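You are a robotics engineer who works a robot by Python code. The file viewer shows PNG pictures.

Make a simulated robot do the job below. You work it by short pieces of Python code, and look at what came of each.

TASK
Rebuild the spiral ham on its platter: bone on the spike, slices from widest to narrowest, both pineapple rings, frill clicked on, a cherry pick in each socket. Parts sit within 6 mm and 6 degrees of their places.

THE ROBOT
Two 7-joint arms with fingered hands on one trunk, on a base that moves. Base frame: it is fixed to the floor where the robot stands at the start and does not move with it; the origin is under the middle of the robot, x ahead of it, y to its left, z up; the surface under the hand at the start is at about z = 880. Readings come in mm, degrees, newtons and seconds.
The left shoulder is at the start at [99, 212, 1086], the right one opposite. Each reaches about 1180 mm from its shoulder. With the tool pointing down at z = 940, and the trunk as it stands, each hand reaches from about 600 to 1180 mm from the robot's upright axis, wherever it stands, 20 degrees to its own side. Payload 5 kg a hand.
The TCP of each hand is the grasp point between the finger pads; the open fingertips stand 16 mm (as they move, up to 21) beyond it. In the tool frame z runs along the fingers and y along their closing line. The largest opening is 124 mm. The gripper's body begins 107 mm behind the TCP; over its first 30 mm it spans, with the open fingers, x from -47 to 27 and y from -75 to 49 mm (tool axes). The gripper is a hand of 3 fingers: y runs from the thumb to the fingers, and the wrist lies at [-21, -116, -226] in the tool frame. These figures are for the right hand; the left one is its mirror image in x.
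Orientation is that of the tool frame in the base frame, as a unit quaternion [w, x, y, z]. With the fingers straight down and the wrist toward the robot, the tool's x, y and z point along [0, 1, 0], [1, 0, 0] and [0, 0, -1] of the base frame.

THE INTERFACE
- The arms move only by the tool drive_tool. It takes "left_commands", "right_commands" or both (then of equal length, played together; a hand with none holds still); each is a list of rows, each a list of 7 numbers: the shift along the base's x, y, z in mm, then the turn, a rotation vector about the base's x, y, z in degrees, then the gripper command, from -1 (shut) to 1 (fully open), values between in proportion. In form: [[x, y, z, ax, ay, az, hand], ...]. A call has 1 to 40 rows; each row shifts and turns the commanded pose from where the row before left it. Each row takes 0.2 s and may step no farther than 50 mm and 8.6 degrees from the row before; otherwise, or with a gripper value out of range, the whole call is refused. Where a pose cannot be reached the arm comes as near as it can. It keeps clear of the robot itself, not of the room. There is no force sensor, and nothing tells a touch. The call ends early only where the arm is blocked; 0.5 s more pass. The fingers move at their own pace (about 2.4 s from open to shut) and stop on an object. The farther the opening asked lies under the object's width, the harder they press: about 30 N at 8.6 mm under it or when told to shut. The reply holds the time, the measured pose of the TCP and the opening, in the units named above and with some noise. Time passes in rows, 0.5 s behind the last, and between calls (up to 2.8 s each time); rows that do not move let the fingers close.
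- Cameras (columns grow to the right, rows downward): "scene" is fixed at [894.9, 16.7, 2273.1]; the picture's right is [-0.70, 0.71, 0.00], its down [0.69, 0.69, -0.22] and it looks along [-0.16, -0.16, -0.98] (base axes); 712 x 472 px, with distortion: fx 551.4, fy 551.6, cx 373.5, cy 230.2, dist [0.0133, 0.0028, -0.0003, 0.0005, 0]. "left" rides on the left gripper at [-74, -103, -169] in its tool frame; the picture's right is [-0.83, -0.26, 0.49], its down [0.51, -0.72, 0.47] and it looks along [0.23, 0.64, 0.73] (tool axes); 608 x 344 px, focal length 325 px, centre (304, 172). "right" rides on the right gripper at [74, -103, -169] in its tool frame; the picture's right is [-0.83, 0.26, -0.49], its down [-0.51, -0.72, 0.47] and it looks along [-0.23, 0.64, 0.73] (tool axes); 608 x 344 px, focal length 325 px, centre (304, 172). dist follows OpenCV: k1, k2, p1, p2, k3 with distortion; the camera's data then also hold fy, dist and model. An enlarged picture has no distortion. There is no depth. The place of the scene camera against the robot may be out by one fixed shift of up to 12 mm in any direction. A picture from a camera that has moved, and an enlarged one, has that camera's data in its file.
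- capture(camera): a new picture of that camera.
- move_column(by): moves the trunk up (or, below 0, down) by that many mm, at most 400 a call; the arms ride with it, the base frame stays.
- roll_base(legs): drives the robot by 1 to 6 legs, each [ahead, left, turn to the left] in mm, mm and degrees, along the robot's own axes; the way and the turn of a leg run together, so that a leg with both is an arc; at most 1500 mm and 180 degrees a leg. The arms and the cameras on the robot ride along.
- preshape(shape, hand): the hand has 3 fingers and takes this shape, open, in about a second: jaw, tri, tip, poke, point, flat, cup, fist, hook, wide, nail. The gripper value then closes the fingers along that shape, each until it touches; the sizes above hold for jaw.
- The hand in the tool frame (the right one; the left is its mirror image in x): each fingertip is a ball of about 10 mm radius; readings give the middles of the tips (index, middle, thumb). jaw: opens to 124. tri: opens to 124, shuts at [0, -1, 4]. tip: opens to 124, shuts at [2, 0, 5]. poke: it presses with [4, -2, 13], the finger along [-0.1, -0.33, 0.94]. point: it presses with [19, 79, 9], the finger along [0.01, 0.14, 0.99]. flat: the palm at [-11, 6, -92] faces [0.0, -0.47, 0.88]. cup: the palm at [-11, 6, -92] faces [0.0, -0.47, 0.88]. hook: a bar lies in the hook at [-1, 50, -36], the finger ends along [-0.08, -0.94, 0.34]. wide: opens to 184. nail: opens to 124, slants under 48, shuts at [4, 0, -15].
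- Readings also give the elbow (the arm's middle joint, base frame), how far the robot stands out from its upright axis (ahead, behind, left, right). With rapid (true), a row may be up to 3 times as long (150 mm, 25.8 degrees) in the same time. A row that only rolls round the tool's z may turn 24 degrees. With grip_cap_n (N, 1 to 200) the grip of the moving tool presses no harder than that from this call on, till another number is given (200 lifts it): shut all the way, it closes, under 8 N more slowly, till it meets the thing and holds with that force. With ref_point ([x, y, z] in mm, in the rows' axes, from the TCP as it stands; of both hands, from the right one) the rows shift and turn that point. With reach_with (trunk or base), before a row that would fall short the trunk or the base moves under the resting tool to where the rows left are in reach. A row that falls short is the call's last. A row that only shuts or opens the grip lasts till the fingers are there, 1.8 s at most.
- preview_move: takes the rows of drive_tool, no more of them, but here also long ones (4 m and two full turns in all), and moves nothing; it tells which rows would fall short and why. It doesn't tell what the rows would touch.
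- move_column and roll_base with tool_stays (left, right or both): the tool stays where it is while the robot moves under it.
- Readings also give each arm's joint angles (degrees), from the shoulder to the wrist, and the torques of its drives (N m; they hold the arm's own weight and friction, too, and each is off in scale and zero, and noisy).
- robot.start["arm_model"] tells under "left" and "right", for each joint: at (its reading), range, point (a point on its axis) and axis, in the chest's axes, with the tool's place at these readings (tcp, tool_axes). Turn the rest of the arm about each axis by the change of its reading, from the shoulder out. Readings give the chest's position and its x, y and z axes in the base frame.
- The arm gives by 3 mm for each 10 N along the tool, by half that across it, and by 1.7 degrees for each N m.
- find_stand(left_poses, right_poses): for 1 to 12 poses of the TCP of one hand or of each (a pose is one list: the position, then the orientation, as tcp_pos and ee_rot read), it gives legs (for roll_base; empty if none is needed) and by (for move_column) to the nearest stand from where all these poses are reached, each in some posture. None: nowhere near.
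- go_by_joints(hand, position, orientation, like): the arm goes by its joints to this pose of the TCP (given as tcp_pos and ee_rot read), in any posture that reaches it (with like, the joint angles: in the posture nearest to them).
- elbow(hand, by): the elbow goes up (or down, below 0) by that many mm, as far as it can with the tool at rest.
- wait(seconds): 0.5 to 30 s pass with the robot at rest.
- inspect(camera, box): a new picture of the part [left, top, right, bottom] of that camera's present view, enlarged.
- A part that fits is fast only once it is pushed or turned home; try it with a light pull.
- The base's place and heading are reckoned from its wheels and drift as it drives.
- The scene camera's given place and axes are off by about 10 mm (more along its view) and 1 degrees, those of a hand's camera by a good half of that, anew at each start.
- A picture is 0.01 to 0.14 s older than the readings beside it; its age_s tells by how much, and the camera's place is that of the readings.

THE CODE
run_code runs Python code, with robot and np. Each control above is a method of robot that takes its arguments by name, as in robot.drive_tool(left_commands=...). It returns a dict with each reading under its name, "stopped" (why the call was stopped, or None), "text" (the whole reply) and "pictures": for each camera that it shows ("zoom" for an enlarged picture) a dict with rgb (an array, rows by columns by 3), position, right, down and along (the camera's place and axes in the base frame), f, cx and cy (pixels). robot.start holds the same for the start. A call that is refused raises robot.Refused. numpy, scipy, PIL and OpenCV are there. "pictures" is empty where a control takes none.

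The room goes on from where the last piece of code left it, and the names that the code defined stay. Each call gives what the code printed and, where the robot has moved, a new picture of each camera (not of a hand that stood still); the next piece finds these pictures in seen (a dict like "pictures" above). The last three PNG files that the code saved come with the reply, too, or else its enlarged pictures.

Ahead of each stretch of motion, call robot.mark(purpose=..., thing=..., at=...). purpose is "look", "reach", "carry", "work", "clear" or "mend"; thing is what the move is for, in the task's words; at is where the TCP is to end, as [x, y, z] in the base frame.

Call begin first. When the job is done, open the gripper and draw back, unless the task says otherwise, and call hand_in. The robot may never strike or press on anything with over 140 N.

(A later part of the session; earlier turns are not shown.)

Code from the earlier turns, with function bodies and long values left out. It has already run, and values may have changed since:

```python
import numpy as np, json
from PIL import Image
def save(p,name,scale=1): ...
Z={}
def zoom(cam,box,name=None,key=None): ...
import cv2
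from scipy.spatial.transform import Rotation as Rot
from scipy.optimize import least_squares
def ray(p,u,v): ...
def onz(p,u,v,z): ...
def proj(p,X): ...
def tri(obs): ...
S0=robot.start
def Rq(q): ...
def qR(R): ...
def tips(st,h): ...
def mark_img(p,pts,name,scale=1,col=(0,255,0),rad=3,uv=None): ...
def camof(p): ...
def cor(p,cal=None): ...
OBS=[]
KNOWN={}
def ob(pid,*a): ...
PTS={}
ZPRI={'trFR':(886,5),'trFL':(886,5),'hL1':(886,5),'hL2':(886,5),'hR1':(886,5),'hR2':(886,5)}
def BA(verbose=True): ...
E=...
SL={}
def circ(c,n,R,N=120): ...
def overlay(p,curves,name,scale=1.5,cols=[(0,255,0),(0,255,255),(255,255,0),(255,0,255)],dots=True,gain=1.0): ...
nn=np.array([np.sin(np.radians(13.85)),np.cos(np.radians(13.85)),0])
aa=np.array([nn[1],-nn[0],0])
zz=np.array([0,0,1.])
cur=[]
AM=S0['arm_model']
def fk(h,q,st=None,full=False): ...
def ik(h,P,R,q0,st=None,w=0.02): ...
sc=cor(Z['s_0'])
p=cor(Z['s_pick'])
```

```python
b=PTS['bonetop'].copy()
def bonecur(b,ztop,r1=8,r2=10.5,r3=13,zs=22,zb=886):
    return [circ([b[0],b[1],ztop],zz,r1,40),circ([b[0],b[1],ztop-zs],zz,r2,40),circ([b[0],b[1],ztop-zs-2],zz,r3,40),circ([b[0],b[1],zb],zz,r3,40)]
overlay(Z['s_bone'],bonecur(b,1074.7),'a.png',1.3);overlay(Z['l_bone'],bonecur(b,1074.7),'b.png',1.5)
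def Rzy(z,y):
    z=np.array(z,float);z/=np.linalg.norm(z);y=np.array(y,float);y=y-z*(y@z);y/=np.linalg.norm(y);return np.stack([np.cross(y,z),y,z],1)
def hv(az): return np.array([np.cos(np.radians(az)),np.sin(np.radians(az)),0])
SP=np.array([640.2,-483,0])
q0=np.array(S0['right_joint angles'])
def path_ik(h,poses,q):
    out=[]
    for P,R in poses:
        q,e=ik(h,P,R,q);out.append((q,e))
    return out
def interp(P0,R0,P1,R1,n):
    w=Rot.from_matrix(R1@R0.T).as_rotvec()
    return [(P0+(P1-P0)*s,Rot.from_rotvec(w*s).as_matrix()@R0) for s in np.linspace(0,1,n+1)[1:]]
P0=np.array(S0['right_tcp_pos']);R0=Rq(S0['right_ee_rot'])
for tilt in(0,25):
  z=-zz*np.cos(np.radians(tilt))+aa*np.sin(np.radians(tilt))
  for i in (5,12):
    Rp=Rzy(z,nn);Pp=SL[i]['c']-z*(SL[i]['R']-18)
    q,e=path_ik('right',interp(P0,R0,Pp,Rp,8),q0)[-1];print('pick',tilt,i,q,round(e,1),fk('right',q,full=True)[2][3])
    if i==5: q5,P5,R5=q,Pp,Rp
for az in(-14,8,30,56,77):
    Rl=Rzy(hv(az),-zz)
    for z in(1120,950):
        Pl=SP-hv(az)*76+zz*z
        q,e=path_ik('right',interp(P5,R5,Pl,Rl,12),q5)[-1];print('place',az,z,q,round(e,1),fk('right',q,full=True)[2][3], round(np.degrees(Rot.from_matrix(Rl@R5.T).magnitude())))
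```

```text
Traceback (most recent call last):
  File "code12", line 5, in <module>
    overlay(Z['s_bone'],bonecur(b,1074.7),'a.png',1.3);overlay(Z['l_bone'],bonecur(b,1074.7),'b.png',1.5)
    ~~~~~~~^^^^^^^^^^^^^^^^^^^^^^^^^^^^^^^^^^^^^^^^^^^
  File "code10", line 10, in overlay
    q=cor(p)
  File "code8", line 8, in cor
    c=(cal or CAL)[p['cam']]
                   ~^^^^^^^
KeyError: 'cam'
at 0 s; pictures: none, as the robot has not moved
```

```python
def zoom(cam,box,name=None,key=None):
    r=robot.inspect(camera=cam,box=[int(round(x)) for x in box]); p=r['pictures']['zoom']; p['cam']=cam
    if key: Z[key]=p
    if name: save(p,name)
    return p
for k,p in Z.items(): p['cam']={'s':'scene','l':'left','r':'right'}[k[0]]
overlay(Z['s_bone'],bonecur(b,1074.7),'a.png',1.3);overlay(Z['l_bone'],bonecur(b,1074.7),'b.png',1.5)
def Rzy(z,y):
    z=np.array(z,float);z/=np.linalg.norm(z);y=np.array(y,float);y=y-z*(y@z);y/=np.linalg.norm(y);return np.stack([np.cross(y,z),y,z],1)
def hv(az): return np.array([np.cos(np.radians(az)),np.sin(np.radians(az)),0])
SP=np.array([640.2,-483,0])
q0=np.array(S0['right_joint angles'])
def path_ik(h,poses,q):
    out=[]
    for P,R in poses:
        q,e=ik(h,P,R,q);out.append((q,e))
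    return out
def interp(P0,R0,P1,R1,n):
    w=Rot.from_matrix(R1@R0.T).as_rotvec()
    return [(P0+(P1-P0)*s,Rot.from_rotvec(w*s).as_matrix()@R0) for s in np.linspace(0,1,n+1)[1:]]
P0=np.array(S0['right_tcp_pos']);R0=Rq(S0['right_ee_rot'])
for tilt in(0,25):
  z=-zz*np.cos(np.radians(tilt))+aa*np.sin(np.radians(tilt))
  for i in (5,12):
    Rp=Rzy(z,nn);Pp=SL[i]['c']-z*(SL[i]['R']-18)
    q,e=path_ik('right',interp(P0,R0,Pp,Rp,8),q0)[-1];print('pick',tilt,i,q,round(e,1),fk('right',q,full=True)[2][3])
    if i==5: q5,P5,R5=q,Pp,Rp
for az in(-14,8,30,56,77):
    Rl=Rzy(hv(az),-zz)
    for z in(1120,950):
        Pl=SP-hv(az)*76+zz*z
        q,e=path_ik('right',interp(P5,R5,Pl,Rl,12),q5)[-1];print('place',az,z,q,round(e,1),fk('right',q,full=True)[2][3], round(np.degrees(Rot.from_matrix(Rl@R5.T).magnitude())))
```

```text
pick 0 5 [-40.7 147.   89.9  57.3 124.1 -76.2 -51.4] 17.3 [ 508.3 -442.7 1181.8]
pick 0 12 [-45.1 147.   90.   77.3 115.3 -48.8 -35. ] 141.4 [ 514.4 -442.7 1149.9]
pick 25 5 [-23.4 139.6  63.7  83.6 122.5 -44.6 -51.3] 0.0 [ 438.8 -497.6 1267.4]
pick 25 12 [-45.1 147.   90.   86.5  89.7 -42.  -28.3] 92.6 [ 514.5 -442.7 1149.7]
place -14 1120 [  66.6  129.7  -20.6  144.    69.6  -43.8 -104.5] 8.1 [ -22.2 -588.4 1357.9] 107
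place -14 950 [ 34.6 136.1 -28.  144.   11.4 -34.7 -51.5] 40.1 [ 139.2 -556.2 1417.8] 107
place 8 1120 [  31.6   62.5   51.3  136.8   79.5  -91.9 -160.8] 0.0 [ 105.4 -649.4  888.5] 118
place 8 950 [ 60.8 127.5 -52.3 140.7   3.7 -12.3 -76.4] 0.0 [   6.4 -608.8 1339.5] 118
place 30 1120 [  56.9   53.6   41.5  126.4   90.  -110.4 -172. ] 59.0 [ 217.4 -611.4  847.9] 131
place 30 950 [ -66.    66.1   93.8  135.3   78.6  -28.1 -172. ] 71.1 [ -58.5 -664.  1122.2] 131
place 56 1120 [  66.9   52.4   35.8  115.7  105.6 -115.  -172. ] 152.2 [ 264.  -604.2  864.3] 148
place 56 950 [  51.6   45.2   39.3  123.    97.2 -115.  -172. ] 206.9 [ 210.9 -567.4  783.6] 148
place 77 1120 [ -65.4  103.3  147.   100.7  123.7 -107.2 -172. ] 292.0 [ 231.3 -673.2 1089.3] 163
place 77 950 [  56.6   45.    35.4  115.   110.  -115.  -172. ] 277.6 [ 238.7 -565.4  793. ] 163
at 0 s; pictures: a.png, b.png
```

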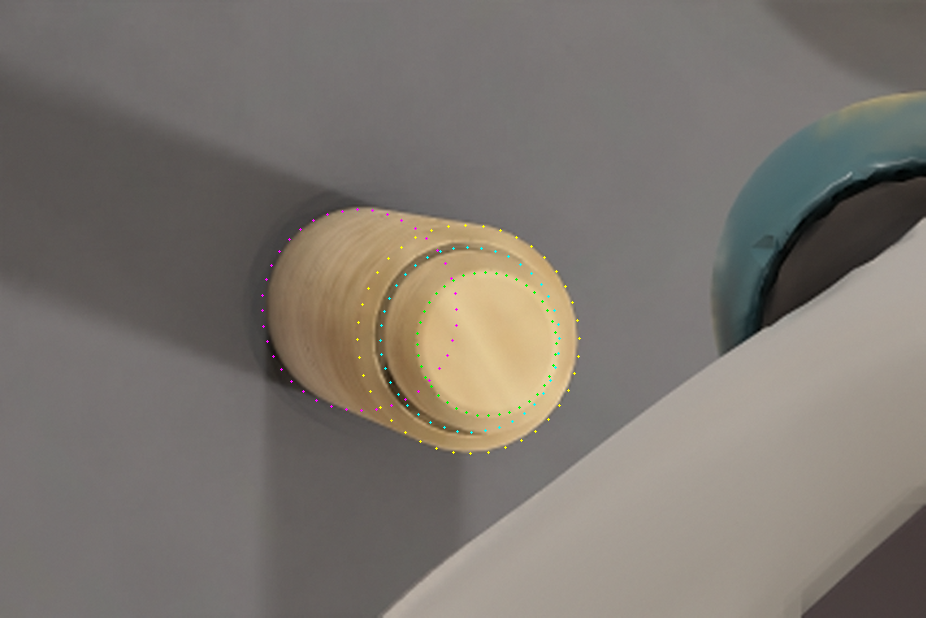

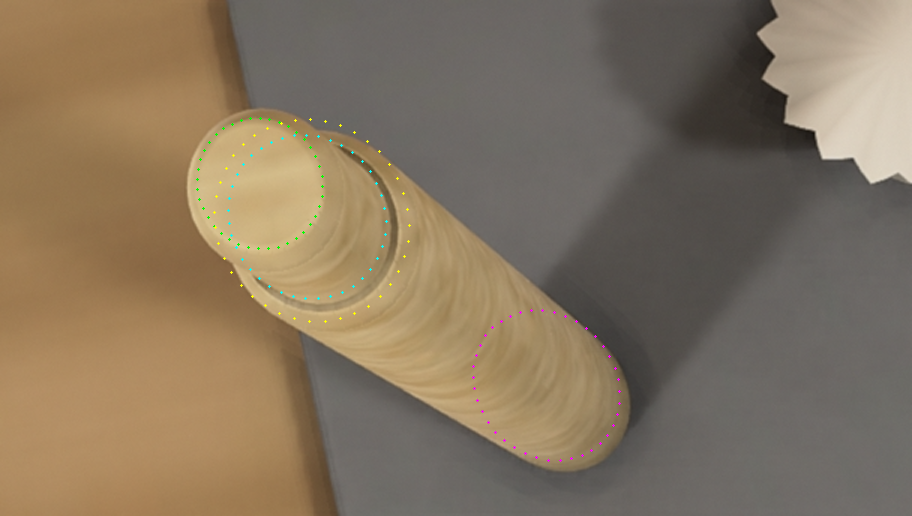

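```python
def rows_between(P0,R0,P1,R1,g,step=45,ang=8.0,n=None):
    w=np.degrees(Rot.from_matrix(R1@R0.T).as_rotvec()); d=np.array(P1,float)-P0
    n=n or max(1,int(np.ceil(max(np.linalg.norm(d)/step,np.linalg.norm(w)/ang))))
    return [[*(d/n),*(w/n),g] for _ in range(n)]
def longrows(P,R,poses,g=0):
    out=[]
    for P1,R1 in poses:
        out+=rows_between(P,R,P1,R1,g,n=1);P,R=P1,R1
    return [[float(x) for x in r] for r in out]
def pickpose(i,tilt,sgn=1,depth=18):
    z=-zz*np.cos(np.radians(tilt))+aa*np.sin(np.radians(tilt))
    return SL[i]['c']-z*(SL[i]['R']-depth),Rzy(z,sgn*nn)
Pp,Rp=pickpose(5,25)
Rl=Rzy(hv(8),-zz)
r=robot.preview_move(right_commands=longrows(P0,R0,[(Pp+[0,0,60],Rp),(Pp,Rp),(Pp+[0,0,100],Rp),(SP-hv(8)*76+zz*1120,Rl),(SP-hv(8)*76+zz*950,Rl)]))
print(r)
Pp,Rp=pickpose(12,25)
r=robot.preview_move(right_commands=longrows(P0,R0,[(Pp+[0,0,60],Rp),(Pp,Rp),(Pp+[0,0,100],Rp),(SP-hv(8)*76+zz*1120,Rl),(SP-hv(8)*76+zz*950,Rl)]))
print(r['text'])
```

```text
{'stopped': None, 'text': 'every row is in reach\nright fingertips at the last pose, as now bent (base frame): [[570.0, -502.0, 879.0], [567.0, -477.0, 878.0], [567.0, -493.0, 1022.0]]', 'every row is in reach': '', 'right fingertips at the last pose, as now bent (base frame)': [[570.0, -502.0, 879.0], [567.0, -477.0, 878.0], [567.0, -493.0, 1022.0]], 'pictures': {}}
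right hand would fall short: row 1, 2, 3, 4 (row 1: joint 2 at its end (1 is at the shoulder); short by 135.0 mm and 16.0 degrees; another posture of the arm reaches the last pose; with reach_with the robot looks for a place from which the rows are in reach)
right fingertips at the last pose, as now bent (base frame): [[570.0, -502.0, 879.0], [567.0, -477.0, 878.0], [567.0, -493.0, 1022.0]]
at 0 s; pictures: scene
```

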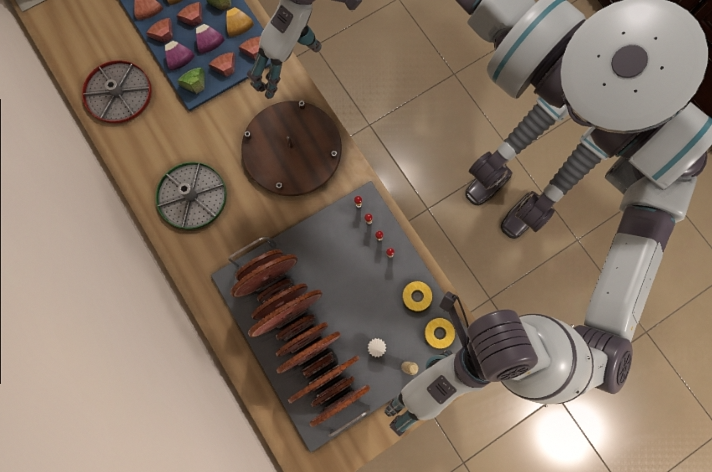

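```python
def rotm(a,t):
    K=np.array([[0,-a[2],a[1]],[a[2],0,-a[0]],[-a[1],a[0],0]]);return np.eye(3)+np.sin(t)*K+(1-np.cos(t))*K@K
class Arm:
    def __init__(s,h):
        m=AM[h];s.h=h;s.ax=np.array(m['axis']);s.ax/=np.linalg.norm(s.ax,axis=1)[:,None];s.pt=np.array(m['point']);s.at=np.array(m['at']);s.rg=np.array(m['range'])
        s.tcp=np.array(m['tcp']);u,_,vt=np.linalg.svd(np.array(m['tool_axes']).T);s.TR=u@vt
    def fk(s,q,st):
        C=np.array(st['chest axes']).T;R=C.copy();t=np.array(st['chest position'],float);P=[];A=[]
        for j in range(7):
            P.append(R@s.pt[j]+t);A.append(R@s.ax[j])
            Rj=rotm(s.ax[j],np.radians(q[j]-s.at[j]));t=R@(s.pt[j]-Rj@s.pt[j])+t;R=R@Rj
        return R@s.tcp+t,R@s.TR,np.array(P),np.array(A)
    def ik(s,P,R,q,st,center=0.0,it=60):
        q=np.array(q,float);mid=s.rg.mean(1);half=(s.rg[:,1]-s.rg[:,0])/2
        for k in range(it):
            p,r,PP,A=s.fk(q,st)
            e=np.concatenate([P-p,300*cv2.Rodrigues(R@r.T)[0].ravel()])
            J=np.vstack([np.cross(A,p-PP).T,300*A.T])
            Ji=J.T@np.linalg.inv(J@J.T+100*np.eye(6))
            dq=np.degrees(Ji@e)
            if center and k<it-10:
                x=(q-mid)/half; dq+=(np.eye(7)-Ji@J)@(-center*x**5)
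            m=np.abs(dq).max()
            if m>15:dq*=15/m
            q=np.clip(q+dq,s.rg[:,0],s.rg[:,1])
            if not center and np.linalg.norm(e)<.3:break
        return q,np.linalg.norm(e)
    def margin(s,q): return np.minimum(q-s.rg[:,0],s.rg[:,1]-q).min()
ARM={h:Arm(h) for h in('left','right')}
rng=np.random.default_rng(0)
def best(h,P,R,st,n=14):
    A=ARM[h];res={}
    for _ in range(n):
        q,e=A.ik(P,R,rng.uniform(A.rg[:,0]*.7,A.rg[:,1]*.8),st,center=10,it=60)
        if e<1.5:
            k=('A' if q[1]<90 else 'B')+('-' if q[5]<0 else '+');m=A.margin(q)
            if k not in res or m>res[k][0]:res[k]=(m,q,A.fk(q,st)[2][3])
    return res
def show(tag,h,P,R,st=S0):
    res=best(h,P,R,st)
    print(tag,h,'' if res else 'NONE')
    for k in sorted(res): print('    ',k,'m%.0f'%res[k][0],np.round(res[k][1]),'elbow',np.round(res[k][2]))
for i in(1,12):
    for sg in(1,-1):
        for h in('left','right'): show(f'pick{i} sg{sg}',h,*pickpose(i,25,sg))
for az in(-104,-80,-36,-14):
    for z in(1120,950): show(f'place az{az} z{z}','left',SP-hv(az)*76+zz*z,Rzy(hv(az),-zz))
for az in(8,56,80):
    for z in(1120,950): show(f'place az{az} z{z}','right',SP-hv(az)*76+zz*z,Rzy(hv(az),-zz))
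```

```text
pick1 sg1 left NONE
pick1 sg1 right 
     A+ m46 [124.  54. -72.  86. -80.  64. 125.] elbow [ 407. -580. 1084.]
     A- m39 [108.  48. -46.  86.  87. -76. -54.] elbow [ 428. -551. 1002.]
     B+ m19 [-26. 128.  62.  86. -55.  45. 116.] elbow [ 386. -572. 1220.]
pick1 sg-1 left 
     A+ m21 [123.  -2. -67.  56. -91.  66. 122.] elbow [ 576.  161. 1077.]
     A- m21 [123.  -2. -66.  56.  88. -67. -58.] elbow [ 575.  159. 1073.]
pick1 sg-1 right 
     A+ m9 [ 148.   35. -111.   87. -109.  106.  -23.] elbow [ 486. -459. 1225.]
     A- m6 [  94.  -17.   14.   87.  -69. -107.   73.] elbow [505. -78. 870.]
pick12 sg1 left 
     A+ m2 [  99.  -21.    1.   73.  129.  104. -107.] elbow [511.  37. 914.]
     A- m6 [  99.  -16.   -7.   73.  -42. -109.   77.] elbow [524.  78. 910.]
pick12 sg1 right 
     A+ m30 [ 120.   14.  -59.   66. -108.   71.  142.] elbow [ 570. -297. 1057.]
     A- m40 [126.  17. -71.  66.  81. -64. -36.] elbow [ 567. -316. 1099.]
pick12 sg-1 left 
     A+ m41 [128.  25. -72.  57. -69.  74.  98.] elbow [ 545.  386. 1110.]
     A- m34 [121.  23. -57.  57.  98. -81. -80.] elbow [ 551.  368. 1068.]
pick12 sg-1 right 
     A+ m6 [ 140.  -14. -109.   30. -105.  109.  -33.] elbow [ 543.  -62. 1186.]
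     A- m2 [ 136.  -13.  -94.   30.   59. -113.  145.] elbow [ 549.  -66. 1164.]
place az-104 z1120 left 
     A+ m27 [124.   4. -69.  84. -72.  62. -27.] elbow [ 578.  214. 1082.]
     A- m22 [131.   6. -78.  84. 118. -55. 150.] elbow [ 576.  230. 1133.]
place az-104 z950 left 
     A+ m30 [117.   7. -81.  88. -73.  50. -34.] elbow [ 573.  238. 1017.]
     A- m23 [ 98.  -0. -56.  88.  83. -73. 149.] elbow [528. 179. 875.]
place az-80 z1120 left 
     A+ m31 [133.   8. -79. 102. -97.  50.  20.] elbow [ 573.  245. 1149.]
     A- m11 [ 129.    7.  -75.  102.   81.  -54. -161.] elbow [ 576.  238. 1122.]
place az-80 z950 left 
     A+ m30 [ 108.    7.  -74.  105. -118.   55.   15.] elbow [556. 236. 945.]
     A- m6 [ 73. -16. -40. 105.  38. -91. 166.] elbow [393.  56. 741.]
place az-36 z1120 left 
     A+ m13 [ 144.  -10.  -83.  104. -125.   80.   84.] elbow [ 539.   92. 1234.]
     A- m12 [141. -11. -81. 104.  53. -83. -98.] elbow [ 546.   89. 1209.]
place az-36 z950 left 
     A- m12 [ 115.  -11.  -86.  107.   29.  -89. -103.] elbow [ 552.   82. 1001.]
place az-14 z1120 left NONE
place az-14 z950 left NONE
place az8 z1120 right 
     A+ m7 [-12.  70.  82. 137. -95.  72.  22.] elbow [   7. -675.  997.]
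     A- m5 [ 158.  -18.   90.  137.  -75. -106.   57.] elbow [ 496. -101. 1330.]
     B+ m7 [ 96. 121. -47. 137. -85.  40.  22.] elbow [ -84. -635. 1219.]
     B- m7 [ 112.  115.  -56.  137.   92.  -49. -157.] elbow [ -68. -658. 1149.]
place az8 z950 right 
     A+ m3 [ -23.   61.   66.  141. -113.   52.   20.] elbow [ -70. -646.  970.]
     A- m3 [ -33.   63.   72.  141.   67.  -48. -158.] elbow [ -74. -653. 1007.]
     B+ m3 [ 104.  116.  -78.  141. -119.   29.   37.] elbow [ -66. -656. 1162.]
     B- m3 [ 52. 132. -49. 141. -27. -14. -43.] elbow [  38. -586. 1381.]
place az56 z1120 right 
     A+ m27 [ 15.  76.  54. 101. -57.  88. -44.] elbow [  85. -683.  993.]
     A- m33 [-13.  79.  76. 101. 129. -82. 132.] elbow [  58. -688. 1039.]
     B+ m40 [ 92. 107. -47. 101. -33.  70. -62.] elbow [  18. -678. 1169.]
     B- m1 [  33.  146.  -43.  101. -148.  -69.   61.] elbow [ 145. -502. 1466.]
place az56 z950 right 
     A+ m40 [-19.  73.  62. 104. -53.  70. -62.] elbow [  17. -678. 1009.]
     A- m35 [  7.  66.  47. 104. 117. -80. 124.] elbow [  37. -661.  927.]
     B+ m40 [111. 105. -81. 104. -37.  59. -74.] elbow [  15. -684. 1114.]
     B- m21 [111. 105. -81. 104. 143. -59. 106.] elbow [  15. -684. 1115.]
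place az80 z1120 right 
     A+ m16 [112.  87. -56.  81. -40.  99. -73.] elbow [ 157. -688. 1092.]
     A- m16 [117.  87. -62.  81. 140. -99. 107.] elbow [ 156. -688. 1094.]
     B+ m25 [ 35. 106.  -0.  81. -21.  90. -88.] elbow [ 136. -673. 1214.]
     B- m19 [ 10.  94.  41.  81. 145. -96. 103.] elbow [ 147. -688. 1123.]
place az80 z950 right 
     A+ m29 [-18.  90.  52.  84. -37.  86. -90.] elbow [ 132. -691. 1083.]
     A- m4 [ 153.   18.  119.   84. -111. -111.   14.] elbow [ 505. -388. 1270.]
     B+ m34 [ 29.  99.  -7.  84. -25.  81. -99.] elbow [ 143. -685. 1156.]
at 0 s; pictures: none, as the robot has not moved
```

```python
ST=S0
CMD={h:[np.array(S0[h+'_tcp_pos'],float),Rq(S0[h+'_ee_rot']),1.0] for h in('left','right')}
def G(w): return float(np.clip(2*w/124-1,-1,1))
def plan(h,wps,smooth=2.0,start=None):
    """wps: (P,R,g[,mm per row[,deg per row]]) ; returns list of (P,R,g) per row"""
    P,R,g=start or CMD[h]; T=[0];Ps=[P];Rs=[R];gs=[]
    for w in wps:
        P1=P if w[0] is None else np.array(w[0],float);R1=R if w[1] is None else w[1];g=g if w[2] is None else w[2]
        v=w[3] if len(w)>3 else 42;om=w[4] if len(w)>4 else 7.5
        dt=max(np.linalg.norm(P1-P)/v,np.degrees(Rot.from_matrix(R1@R.T).magnitude())/om,1e-3)
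        T.append(T[-1]+dt);Ps.append(P1);Rs.append(R1);gs.append(g);P,R=P1,R1
    T=np.array(T);Ps=np.array(Ps)
    from scipy.spatial.transform import Slerp
    sl=Slerp(T,Rot.from_matrix(np.array(Rs)))
    n=max(1,int(np.ceil(T[-1]+smooth-1e-6)));out=[]
    for k in range(1,n+1):
        t=k*(T[-1]+smooth)/n
        ts=np.clip(t-np.linspace(0,smooth,15),0,T[-1])
        Pk=np.stack([np.interp(ts,T,Ps[:,j]) for j in range(3)],1).mean(0)
        Rk=sl(ts).mean().as_matrix()
        j=min(max(np.searchsorted(T,t-smooth/2)-1,0),len(gs)-1)
        out.append((Pk,Rk,gs[j]))
    return out
def torows(h,path,start=None):
    P,R,_=start or CMD[h];rows=[]
    for P1,R1,g in path:
        rows.append([float(x) for x in(*(P1-P),*np.degrees(Rot.from_matrix(R1@R.T).as_rotvec()),g)]);P,R=P1,R1
    return rows
def hold(path,n,g=None): return path+[(path[-1][0],path[-1][1],path[-1][2] if g is None else g)]*n
def report(r,hs=('left',)):
    print('t',r.get('t'),'stopped',r['stopped'],'chest',r.get('chest position'))
    for h in hs:
        P=np.array(r[h+'_tcp_pos']);R=Rq(r[h+'_ee_rot'])
        print(h,'tcp',P,'err',P-CMD[h][0],'rot err',np.degrees(Rot.from_matrix(R@CMD[h][1].T).as_rotvec()),'w',r[h+'_gripper_width'])
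        print('   q',r[h+'_joint angles'],'elbow',r[h+'_elbow'],'tips',r[h+'_fingertips'])
        print('   tq',r[h+'_joint torques'])
LOG=[]
def run(left=None,right=None,quiet=False,**kw):
    global ST
    paths={h:p for h,p in(('left',left),('right',right)) if p}
    n=max(map(len,paths.values()));paths={h:hold(p,n-len(p)) for h,p in paths.items()}
    for a in range(0,n,40):
        args={h+'_commands':torows(h,p[a:a+40]) for h,p in paths.items()}
        r=robot.drive_tool(**args,**kw);ST=r
        for h,p in paths.items(): CMD[h]=list(p[a:a+40][-1])
        LOG.append({k:v for k,v in r.items() if k!='pictures'})
        if r['stopped']: print(r['text']);break
    if not quiet: report(r,tuple(paths))
    return r
def prev(h,wps,start=None):
    path=[(np.array(w[0],float),w[1],0) for w in wps]
    r=robot.preview_move(**{h+'_commands':torows(h,path)});return r['text'].split('\n')[0]
def Rdown(az): return Rzy(-zz,hv(az))
BONE=np.array([831.8,118.0,0])
for az in(-45,-70,-90):
    print(az,prev('left',[(BONE+zz*1030,Rdown(-10)),(BONE+zz*1140,Rdown(-10)),(SP+zz*1140,Rdown(az)),(SP+zz*1050,Rdown(az))]))
    show('spike','left',SP+zz*1140,Rdown(az))
for az in(-36,-45,-80):
  for i in(1,5,12):
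    Pp,Rp=pickpose(i,25,-1);Rl=Rzy(hv(az),-zz)
    print(az,i,prev('left',[(Pp+zz*60,Rp),(Pp,Rp),(Pp+zz*110,Rp),(SP-hv(az)*72+zz*1125,Rl),(SP-hv(az)*72+zz*945,Rl),(SP-hv(az)*140+zz*945,Rl)]))
```

```text
-45 every row is in reach
spike left 
     A- m5 [144. -18. -73.  66.  77. -79.  41.] elbow [ 519.   33. 1231.]
-70 every row is in reach
spike left 
     A- m6 [140. -17. -69.  61.  86. -75.  12.] elbow [ 529.   36. 1205.]
-90 every row is in reach
spike left 
     A+ m6 [154. -17. -93.  53. -49.  62. 159.] elbow [ 493.   36. 1295.]
-36 1 every row is in reach
-36 5 every row is in reach
-36 12 every row is in reach
-45 1 every row is in reach
-45 5 every row is in reach
-45 12 every row is in reach
-80 1 every row is in reach
-80 5 every row is in reach
-80 12 every row is in reach
at 0 s; pictures: scene
```

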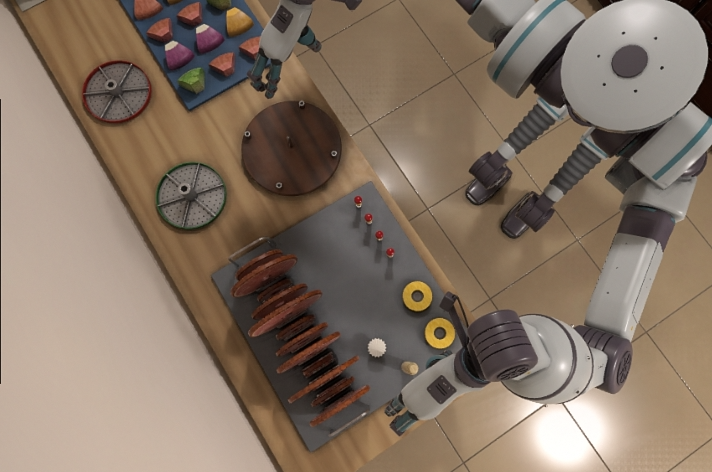

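```python
def mount(h):
    p=S0['pictures'][h];R=Rq(S0[h+'_ee_rot']);P=np.array(S0[h+'_tcp_pos'])
    return R.T@(p['position']-P),R.T@np.stack([p['right'],p['down'],p['along']],1)
MNT={h:mount(h) for h in('left','right')}
def fakecam(h,P,R):
    t,M=MNT[h];A=R@M
    return dict(position=P+R@t,right=A[:,0],down=A[:,1],along=A[:,2],f=325.3,cx=304,cy=172,cam=h)
T=np.array([640,-483,1010.])
dt=MNT['right'][1]@np.array([(140-304)/325,0,1]);dt/=np.linalg.norm(dt)
for C in([400,-850,1200],[340,-800,1200],[320,-720,1220]):
  C=np.array(C,float);d=(T-C)/np.linalg.norm(T-C)
  v=R0@dt;ax=np.cross(v,d);Ra=Rot.from_rotvec(ax/np.linalg.norm(ax)*np.arccos(v@d)).as_matrix()@R0
  for roll in(-30,0,30):
    R=Rot.from_rotvec(d*np.radians(roll)).as_matrix()@Ra;P=C-R@MNT['right'][0]
    q,e=ARM['right'].ik(P,R,q0,S0)
    print(C,roll,'tcp',P,'turn %.0f'%np.degrees(Rot.from_matrix(R@R0.T).magnitude()),np.round(q),round(e,1),prev('right',[(P,R)]))
    print('     tips',(P+np.array(S0['right_fingertips'])@R.T).round().tolist(),proj(fakecam('right',P,R),[[640,-483,900],[640,-483,1130],[542,-544,920],[738,-422,920],[579,-386,920],[701,-580,920],[560,-420,1120]]).round().tolist())
```

```text
[ 400. -850. 1200.] -30 tcp [ 577.8 -772.5 1116.4] turn 54 [  68.   70.   29.   62.  113. -102.  -44.] 0.0 every row is in reach
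     tips [[621.0, -731.0, 1156.0], [638.0, -749.0, 1152.0], [532.0, -805.0, 1073.0]] [[117.0, 242.0], [169.0, 86.0], [51.0, 274.0], [163.0, 203.0], [43.0, 195.0], [197.0, 264.0], [72.0, 57.0]]
[ 400. -850. 1200.] 0 tcp [ 549.5 -778.5 1069. ] turn 45 [  60.   67.   39.   64.  103. -106.  -18.] 0.1 every row is in reach
     tips [[613.0, -757.0, 1096.0], [622.0, -775.0, 1082.0], [484.0, -789.0, 1042.0]] [[158.0, 239.0], [115.0, 78.0], [121.0, 290.0], [176.0, 188.0], [71.0, 233.0], [236.0, 223.0], [8.0, 97.0]]
[ 400. -850. 1200.] 30 tcp [ 505.6 -766.2 1037.4] turn 54 [  53.   62.   49.   70.   96. -113.   11.] 0.0 every row is in reach
     tips [[578.0, -763.0, 1040.0], [576.0, -778.0, 1019.0], [435.0, -759.0, 1038.0]] [[191.0, 220.0], [61.0, 98.0], [186.0, 274.0], [180.0, 170.0], [116.0, 251.0], [249.0, 173.0], [-21.0, 166.0]]
[ 340. -800. 1200.] -30 tcp [ 533.  -751.9 1129. ] turn 51 [  61.   61.   50.   79.  101. -103.  -37.] 0.2 every row is in reach
     tips [[577.0, -712.0, 1170.0], [592.0, -733.0, 1169.0], [487.0, -782.0, 1083.0]] [[106.0, 239.0], [181.0, 91.0], [53.0, 275.0], [147.0, 199.0], [27.0, 187.0], [189.0, 264.0], [85.0, 53.0]]
[ 340. -800. 1200.] 0 tcp [ 508.5 -758.2 1079.7] turn 42 [  56.   58.   56.   81.   94. -107.  -12.] 0.0 every row is in reach
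     tips [[572.0, -742.0, 1111.0], [579.0, -763.0, 1099.0], [445.0, -763.0, 1048.0]] [[148.0, 242.0], [129.0, 78.0], [124.0, 289.0], [161.0, 192.0], [53.0, 234.0], [230.0, 227.0], [17.0, 87.0]]
[ 340. -800. 1200.] 30 tcp [ 469.5 -743.3 1043.1] turn 51 [  51.   55.   62.   86.   89. -114.   15.] 0.0 every row is in reach
     tips [[541.0, -749.0, 1052.0], [539.0, -765.0, 1033.0], [400.0, -728.0, 1036.0]] [[184.0, 226.0], [73.0, 90.0], [188.0, 273.0], [169.0, 180.0], [102.0, 259.0], [246.0, 179.0], [-21.0, 152.0]]
[ 320. -720. 1220.] -30 tcp [ 518.1 -705.3 1148.1] turn 46 [  59.   58.   54.   95.   94. -102.  -31.] 0.0 every row is in reach
     tips [[567.0, -666.0, 1185.0], [578.0, -688.0, 1187.0], [469.0, -735.0, 1106.0]] [[97.0, 236.0], [193.0, 93.0], [51.0, 285.0], [136.0, 189.0], [10.0, 177.0], [183.0, 265.0], [93.0, 45.0]]
[ 320. -720. 1220.] 0 tcp [ 493.4 -715.1 1099.4] turn 35 [  55.   55.   60.   96.   87. -107.   -6.] 0.0 every row is in reach
     tips [[558.0, -703.0, 1130.0], [563.0, -726.0, 1121.0], [430.0, -717.0, 1067.0]] [[138.0, 243.0], [142.0, 74.0], [127.0, 298.0], [146.0, 188.0], [33.0, 233.0], [225.0, 230.0], [19.0, 75.0]]
[ 320. -720. 1220.] 30 tcp [ 456.9 -700.5 1060.3] turn 46 [  50.   51.   65.  101.   83. -114.   21.] 0.0 every row is in reach
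     tips [[527.0, -713.0, 1072.0], [524.0, -731.0, 1055.0], [390.0, -678.0, 1050.0]] [[176.0, 231.0], [83.0, 80.0], [195.0, 277.0], [154.0, 183.0], [85.0, 267.0], [243.0, 184.0], [-27.0, 141.0]]
at 0 s; pictures: scene
```

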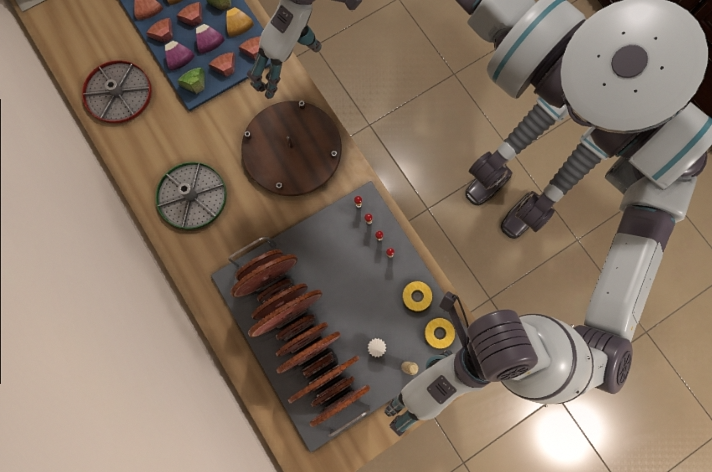

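```python
C=np.array([385,-835,1180.]);d=(T-C)/np.linalg.norm(T-C)
v=R0@dt;ax=np.cross(v,d);Ra=Rot.from_rotvec(ax/np.linalg.norm(ax)*np.arccos(v@d)).as_matrix()@R0
RPARK=Rot.from_rotvec(d*np.radians(-8)).as_matrix()@Ra;PPARK=C-RPARK@MNT['right'][0]
print(PPARK,prev('right',[(PPARK,RPARK)]))
Rb=Rdown(0);Pb=BONE-Rb@np.array([4,-1.7,0])
robot.mark(purpose='reach',thing='bone (the right hand clears the platter)',at=list(map(float,Pb+zz*1030)))
r=run(left=plan('left',[(Pb+zz*1100,Rb,G(58),16)]),right=plan('right',[(PPARK,RPARK,1.0,38,6.5)]))
```

```text
[ 552.2 -768.1 1069.6] every row is in reach
t 2.5 stopped None chest [82.6, 1.1, 1098.0]
left tcp [ 832.2  113.8 1098.5] err [-1.3 -0.2 -1.5] rot err [ 0.1 -0.1  0. ] w 56.3
   q [122.2, 32.8, -54.4, 96.7, 57.2, -102.4, 49.5] elbow [519.9, 446.4, 1080.4] tips [[-7.9, 37.8, 5.5], [15.0, 38.3, 5.0], [0.1, -39.6, 4.2]]
   tq [44.67, 0.81, 16.73, 3.66, -0.52, 0.76, -0.07]
right tcp [ 551.1 -766.  1068.3] err [-1.1  2.1 -1.3] rot err [-0.1 -0.2  0.1] w 124.0
   q [56.1, 63.4, 44.4, 69.7, 104.6, -102.4, -24.1] elbow [189.9, -651.5, 914.9] tips [[8.6, 71.6, 4.6], [-16.5, 71.7, 4.7], [0.0, -71.2, 2.0]]
   tq [18.37, 34.37, 3.49, 6.51, 1.82, 1.96, -0.24]
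at 2 s; pictures: scene, right, left
```

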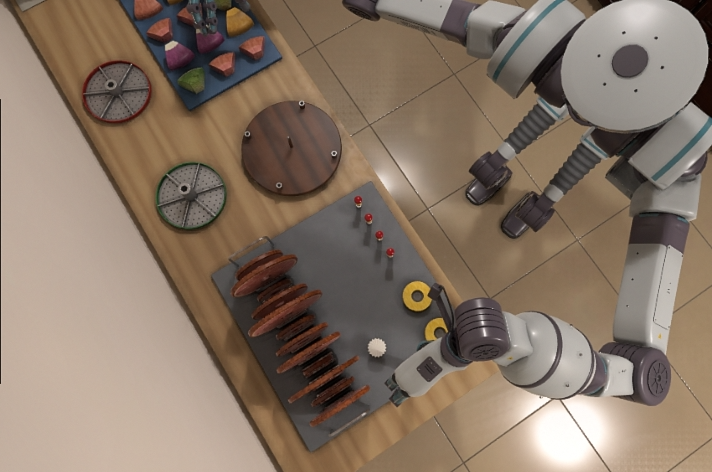

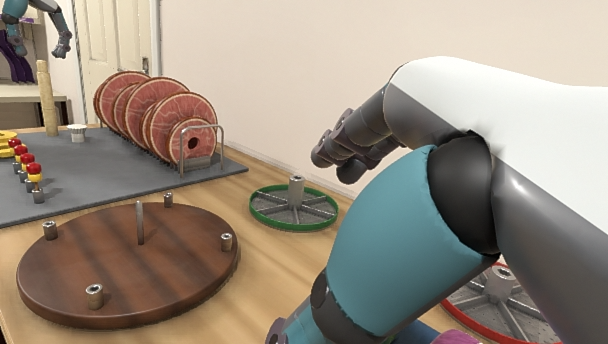

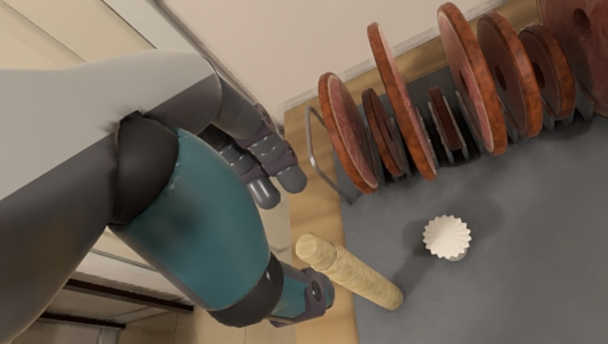

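```python
def grab(cam,key):
    p=robot.capture(camera=cam)['pictures'][cam];p['cam']=cam;Z[key]=p;return p
p=zoom('right',[0,0,150,150],None,'r1_a');save(p,'a.png',2)
p=zoom('right',[10,185,250,335],None,'r1_p');save(p,'b.png',2)
p=zoom('left',[240,160,490,330],None,'l1_b');save(p,'c.png',2)
for k in('r1_a','r1_p','l1_b'):print(Z[k]['position'],Z[k]['f'])
```

```text
[ 384.  -832.9 1178.3] 746.1
[ 384.  -832.9 1178.3] 746.1
[ 729.1   39.9 1266.7] 658.3
at 2 s; pictures: a.png, b.png, c.png
```

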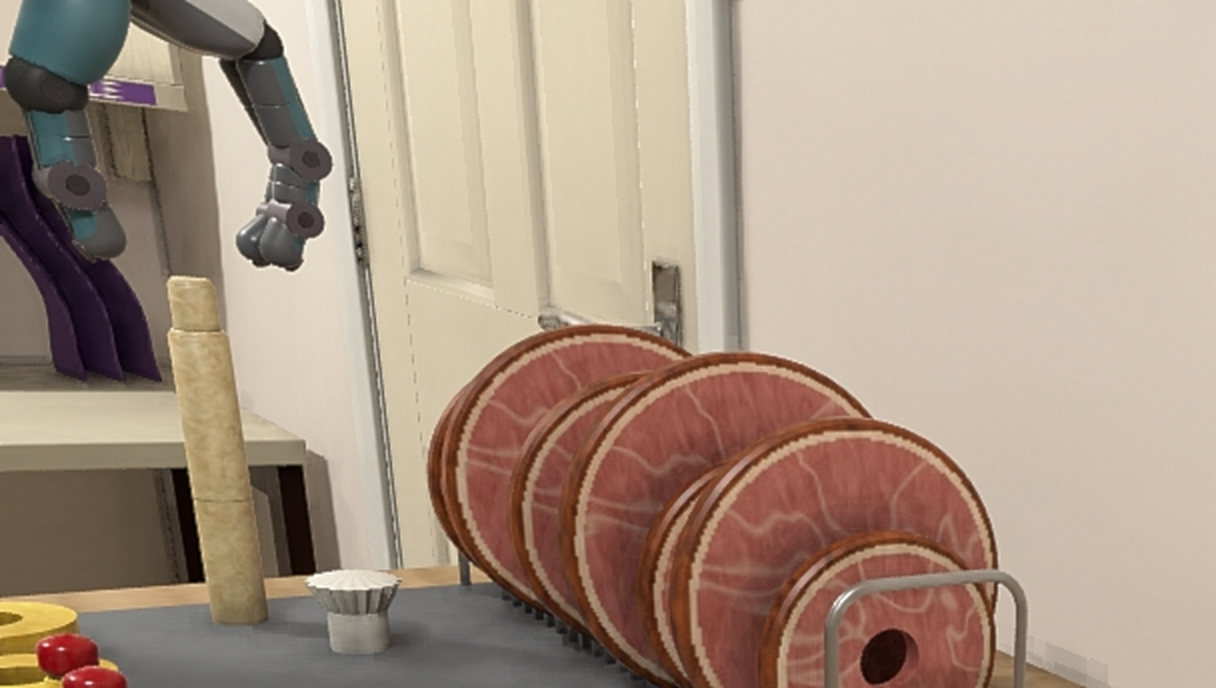

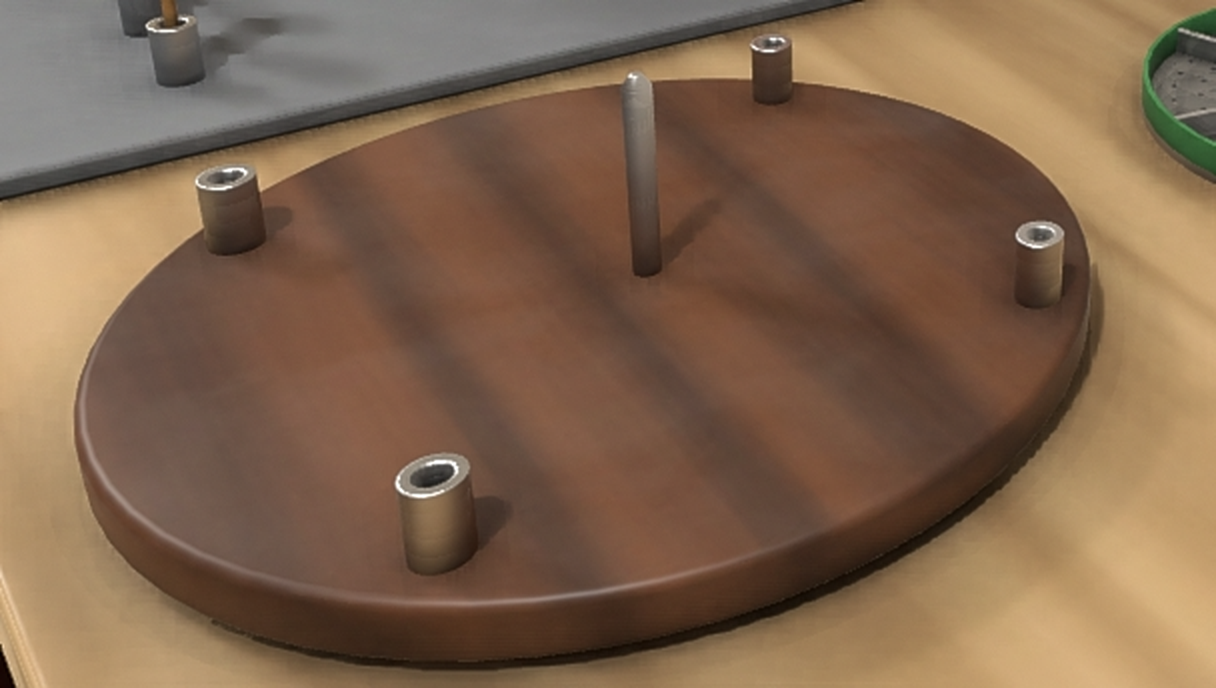

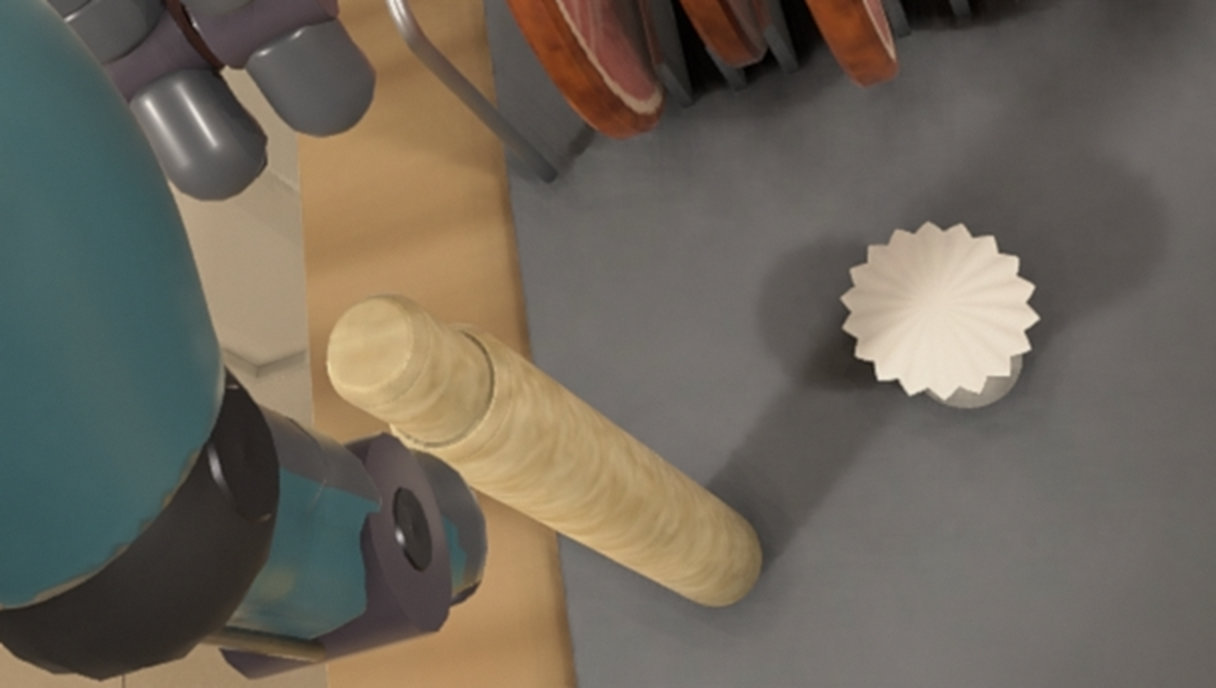

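```python
def o2(k,u,v,s=1.0,sc=2): return (k,(u+.5)/sc-.5,(v+.5)/sc-.5,s)
ob('spike_top',o2('r1_p',636,76,1.5))
ob('sA',o2('r1_p',771,43));ob('sB',o2('r1_p',1040,234));ob('sC',o2('r1_p',226,178))
ob('sD',o2('r1_p',432,474),('s_plat',393,54,1.5))
ob('spike_base',o2('r1_p',647,269,1.5),('s_plat',350,232,2),('r_p',333,204,2))
ob('bonetop',o2('r1_a',189,280,1.5),o2('l1_b',370,345,2),('l_bone',170,125,3),('s_bone',376,263,3))
ob('frill',o2('r1_a',354,572,2),o2('l1_b',937,307,2),('l_frill',301,184,4))
ob('hL2',o2('l1_b',548,174,1.5));ob('hL1',o2('r1_a',466,583,1.5))
tl=tips(ST,'left');KNOWN.update(li1=tl[0],lm1=tl[1],lt1=tl[2])
ob('li1',o2('l1_b',322,85,3),o2('r1_a',282,247,2));ob('lm1',o2('l1_b',217,149,3),o2('r1_a',258,243,2));ob('lt1',o2('r1_a',103,237,2))
BA()
p=zoom('right',[20,0,120,57],None,'r1_h');overlay(p,[tl],'a.png',2)
p=zoom('right',[120,100,260,185],None,'r1_s');save(p,'b.png',2)
p=zoom('right',[0,120,110,210],None,'r1_c');save(p,'c.png',2)
```

```text
r1_a hL1 [79.8 -1.1]
{'scene': array([ 8.65, -0.07, 11.85, -0.09,  1.23, -0.17]), 'left': array([ 3.27,  4.56,  3.74, -0.52, -0.69, -0.06]), 'right': array([ 0.62,  0.96,  8.33,  0.17,  0.06, -0.32])}
sd [5.51 6.19 3.26 0.26 0.25 0.14 1.27 1.24 2.23 0.25 0.25 0.28 1.74 1.78 2.22 0.21 0.15 0.2 ]
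bonetop [ 831.1  118.9 1075. ]
ch1 [ 628.7 -247.1  950.6]
frill [848.7  34.8 931.3]
gw1 [ 904.2 -485.8  893.6]
gw2 [ 835.7 -533.5  894.5]
gw3 [ 980.5 -520.   896.7]
gw4 [ 840.7 -617.   899.6]
hL1 [1057.5   93.3  887.7]
hL2 [959.4 117.4 890.9]
hR1 [ 951.8 -349.5  893.1]
hR2 [ 857.5 -325.1  885.8]
sA [ 738.4 -421.1  924.5]
sB [ 702.2 -578.7  924.7]
sC [ 580.4 -384.8  923.3]
sD [ 543.3 -542.4  924.6]
spike_base [ 641.1 -482.6  903.4]
spike_top [ 640.8 -481.6  966.5]
trFL [1127.2   93.3  885.7]
trFR [1013.  -381.2  887.7]
at 2 s; pictures: a.png, b.png, c.png
```

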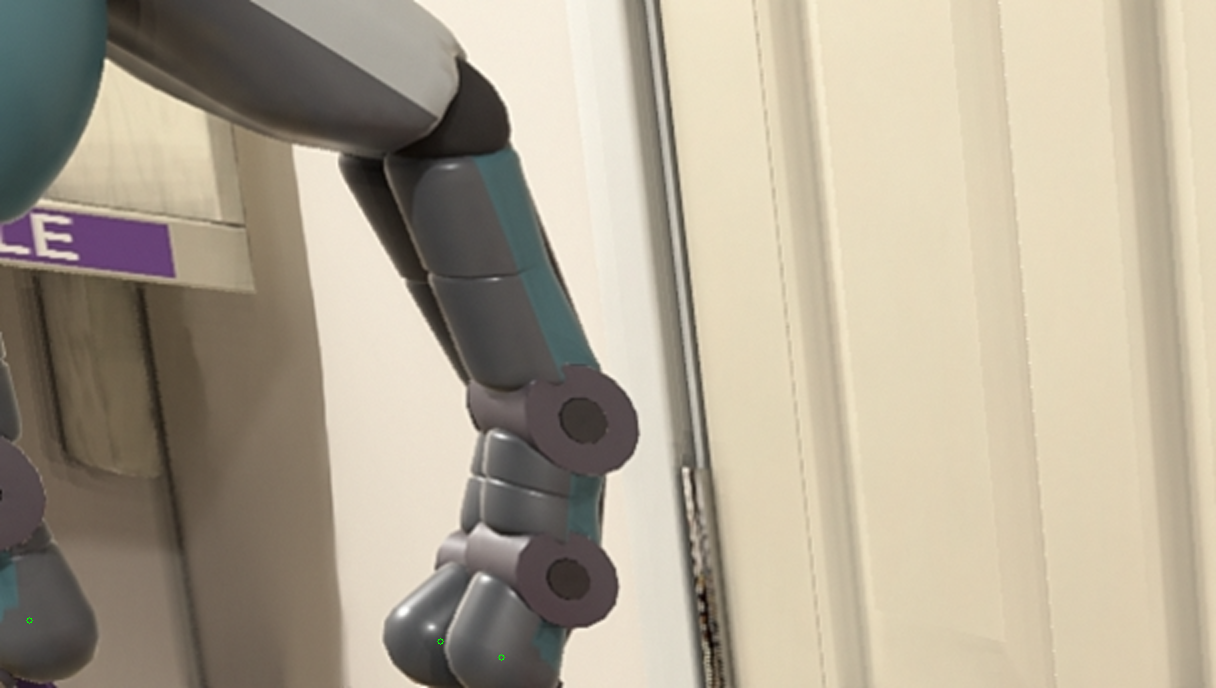

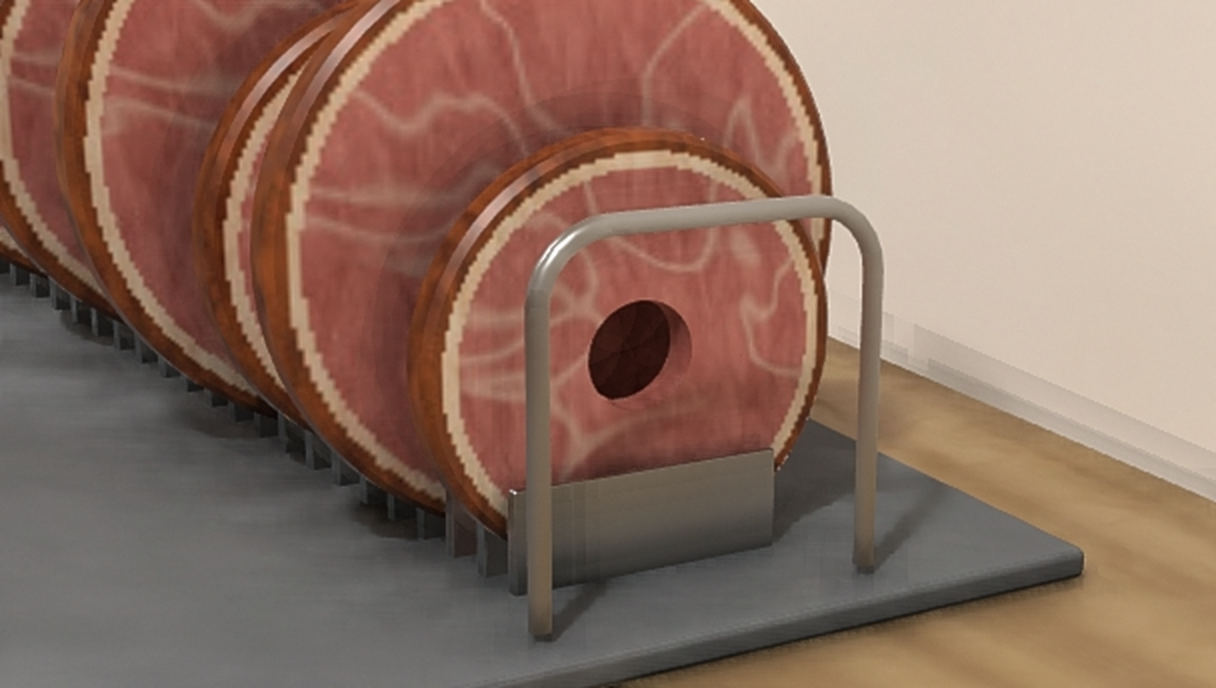

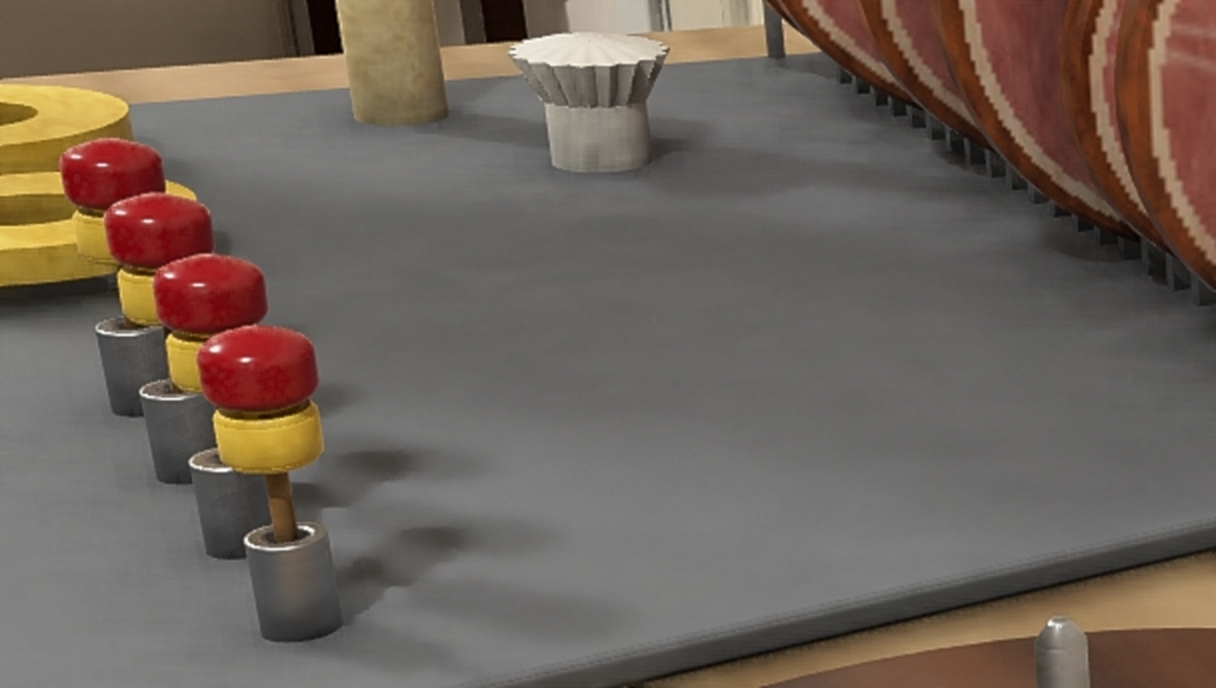

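```python
OBS[:]=[o for o in OBS if not(o[0]=='r1_a' and o[1]=='hL1')]
ob('hL2',o2('r1_a',466,583,1.5),o2('r1_c',776,55,2))
ob('hR2',o2('r1_s',541,635,1.5));ob('hR1',o2('r1_s',864,568,1.5));ob('trFR',o2('r1_s',1080,551,2.5))
ob('frill',o2('r1_c',588,36,3))
ob('ch1',o2('r1_c',258,368,2))
ZPRI={k:(888,3) for k in ZPRI}
BA()
b=PTS['bonetop']
cur=bonecur(b,b[2],8,10,13,26,889)
overlay(Z['l1_b'],cur,'a.png',2);overlay(Z['r1_a'],cur,'b.png',2)
```

```text
r_r hR2 [-3.4 -3. ]
{'scene': array([ 9.57, -0.78, 11.98, -0.12,  1.21, -0.01]), 'left': array([ 3.36,  5.44,  3.35, -0.29, -0.7 , -0.  ]), 'right': array([ 1.58, -0.47,  7.85, -0.16, -0.09, -0.09])}
sd [5.51 5.98 3.15 0.25 0.25 0.13 1.25 1.19 2.14 0.23 0.24 0.26 1.67 1.58 1.86 0.15 0.12 0.16]
bonetop [ 831.4  119.  1074.5]
ch1 [ 628.9 -246.5  950.4]
frill [849.   34.8 931. ]
gw1 [ 903.2 -486.6  892. ]
gw2 [ 834.6 -534.2  893. ]
gw3 [ 979.6 -521.3  894.6]
gw4 [ 839.3 -617.9  897.6]
hL1 [1058.3   92.4  889.3]
hL2 [960.  117.  891.5]
hR1 [ 951.4 -350.3  890.6]
hR2 [ 855.5 -324.5  889.3]
sA [ 737.4 -420.9  923.8]
sB [ 700.9 -578.7  924.1]
sC [ 579.4 -383.9  923.4]
sD [ 542.3 -541.6  924.5]
spike_base [ 639.9 -482.1  903.1]
spike_top [ 639.9 -481.2  966.3]
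trFL [1127.6   92.4  887.5]
trFR [1012.2 -381.9  887.6]
at 2 s; pictures: a.png, b.png
```

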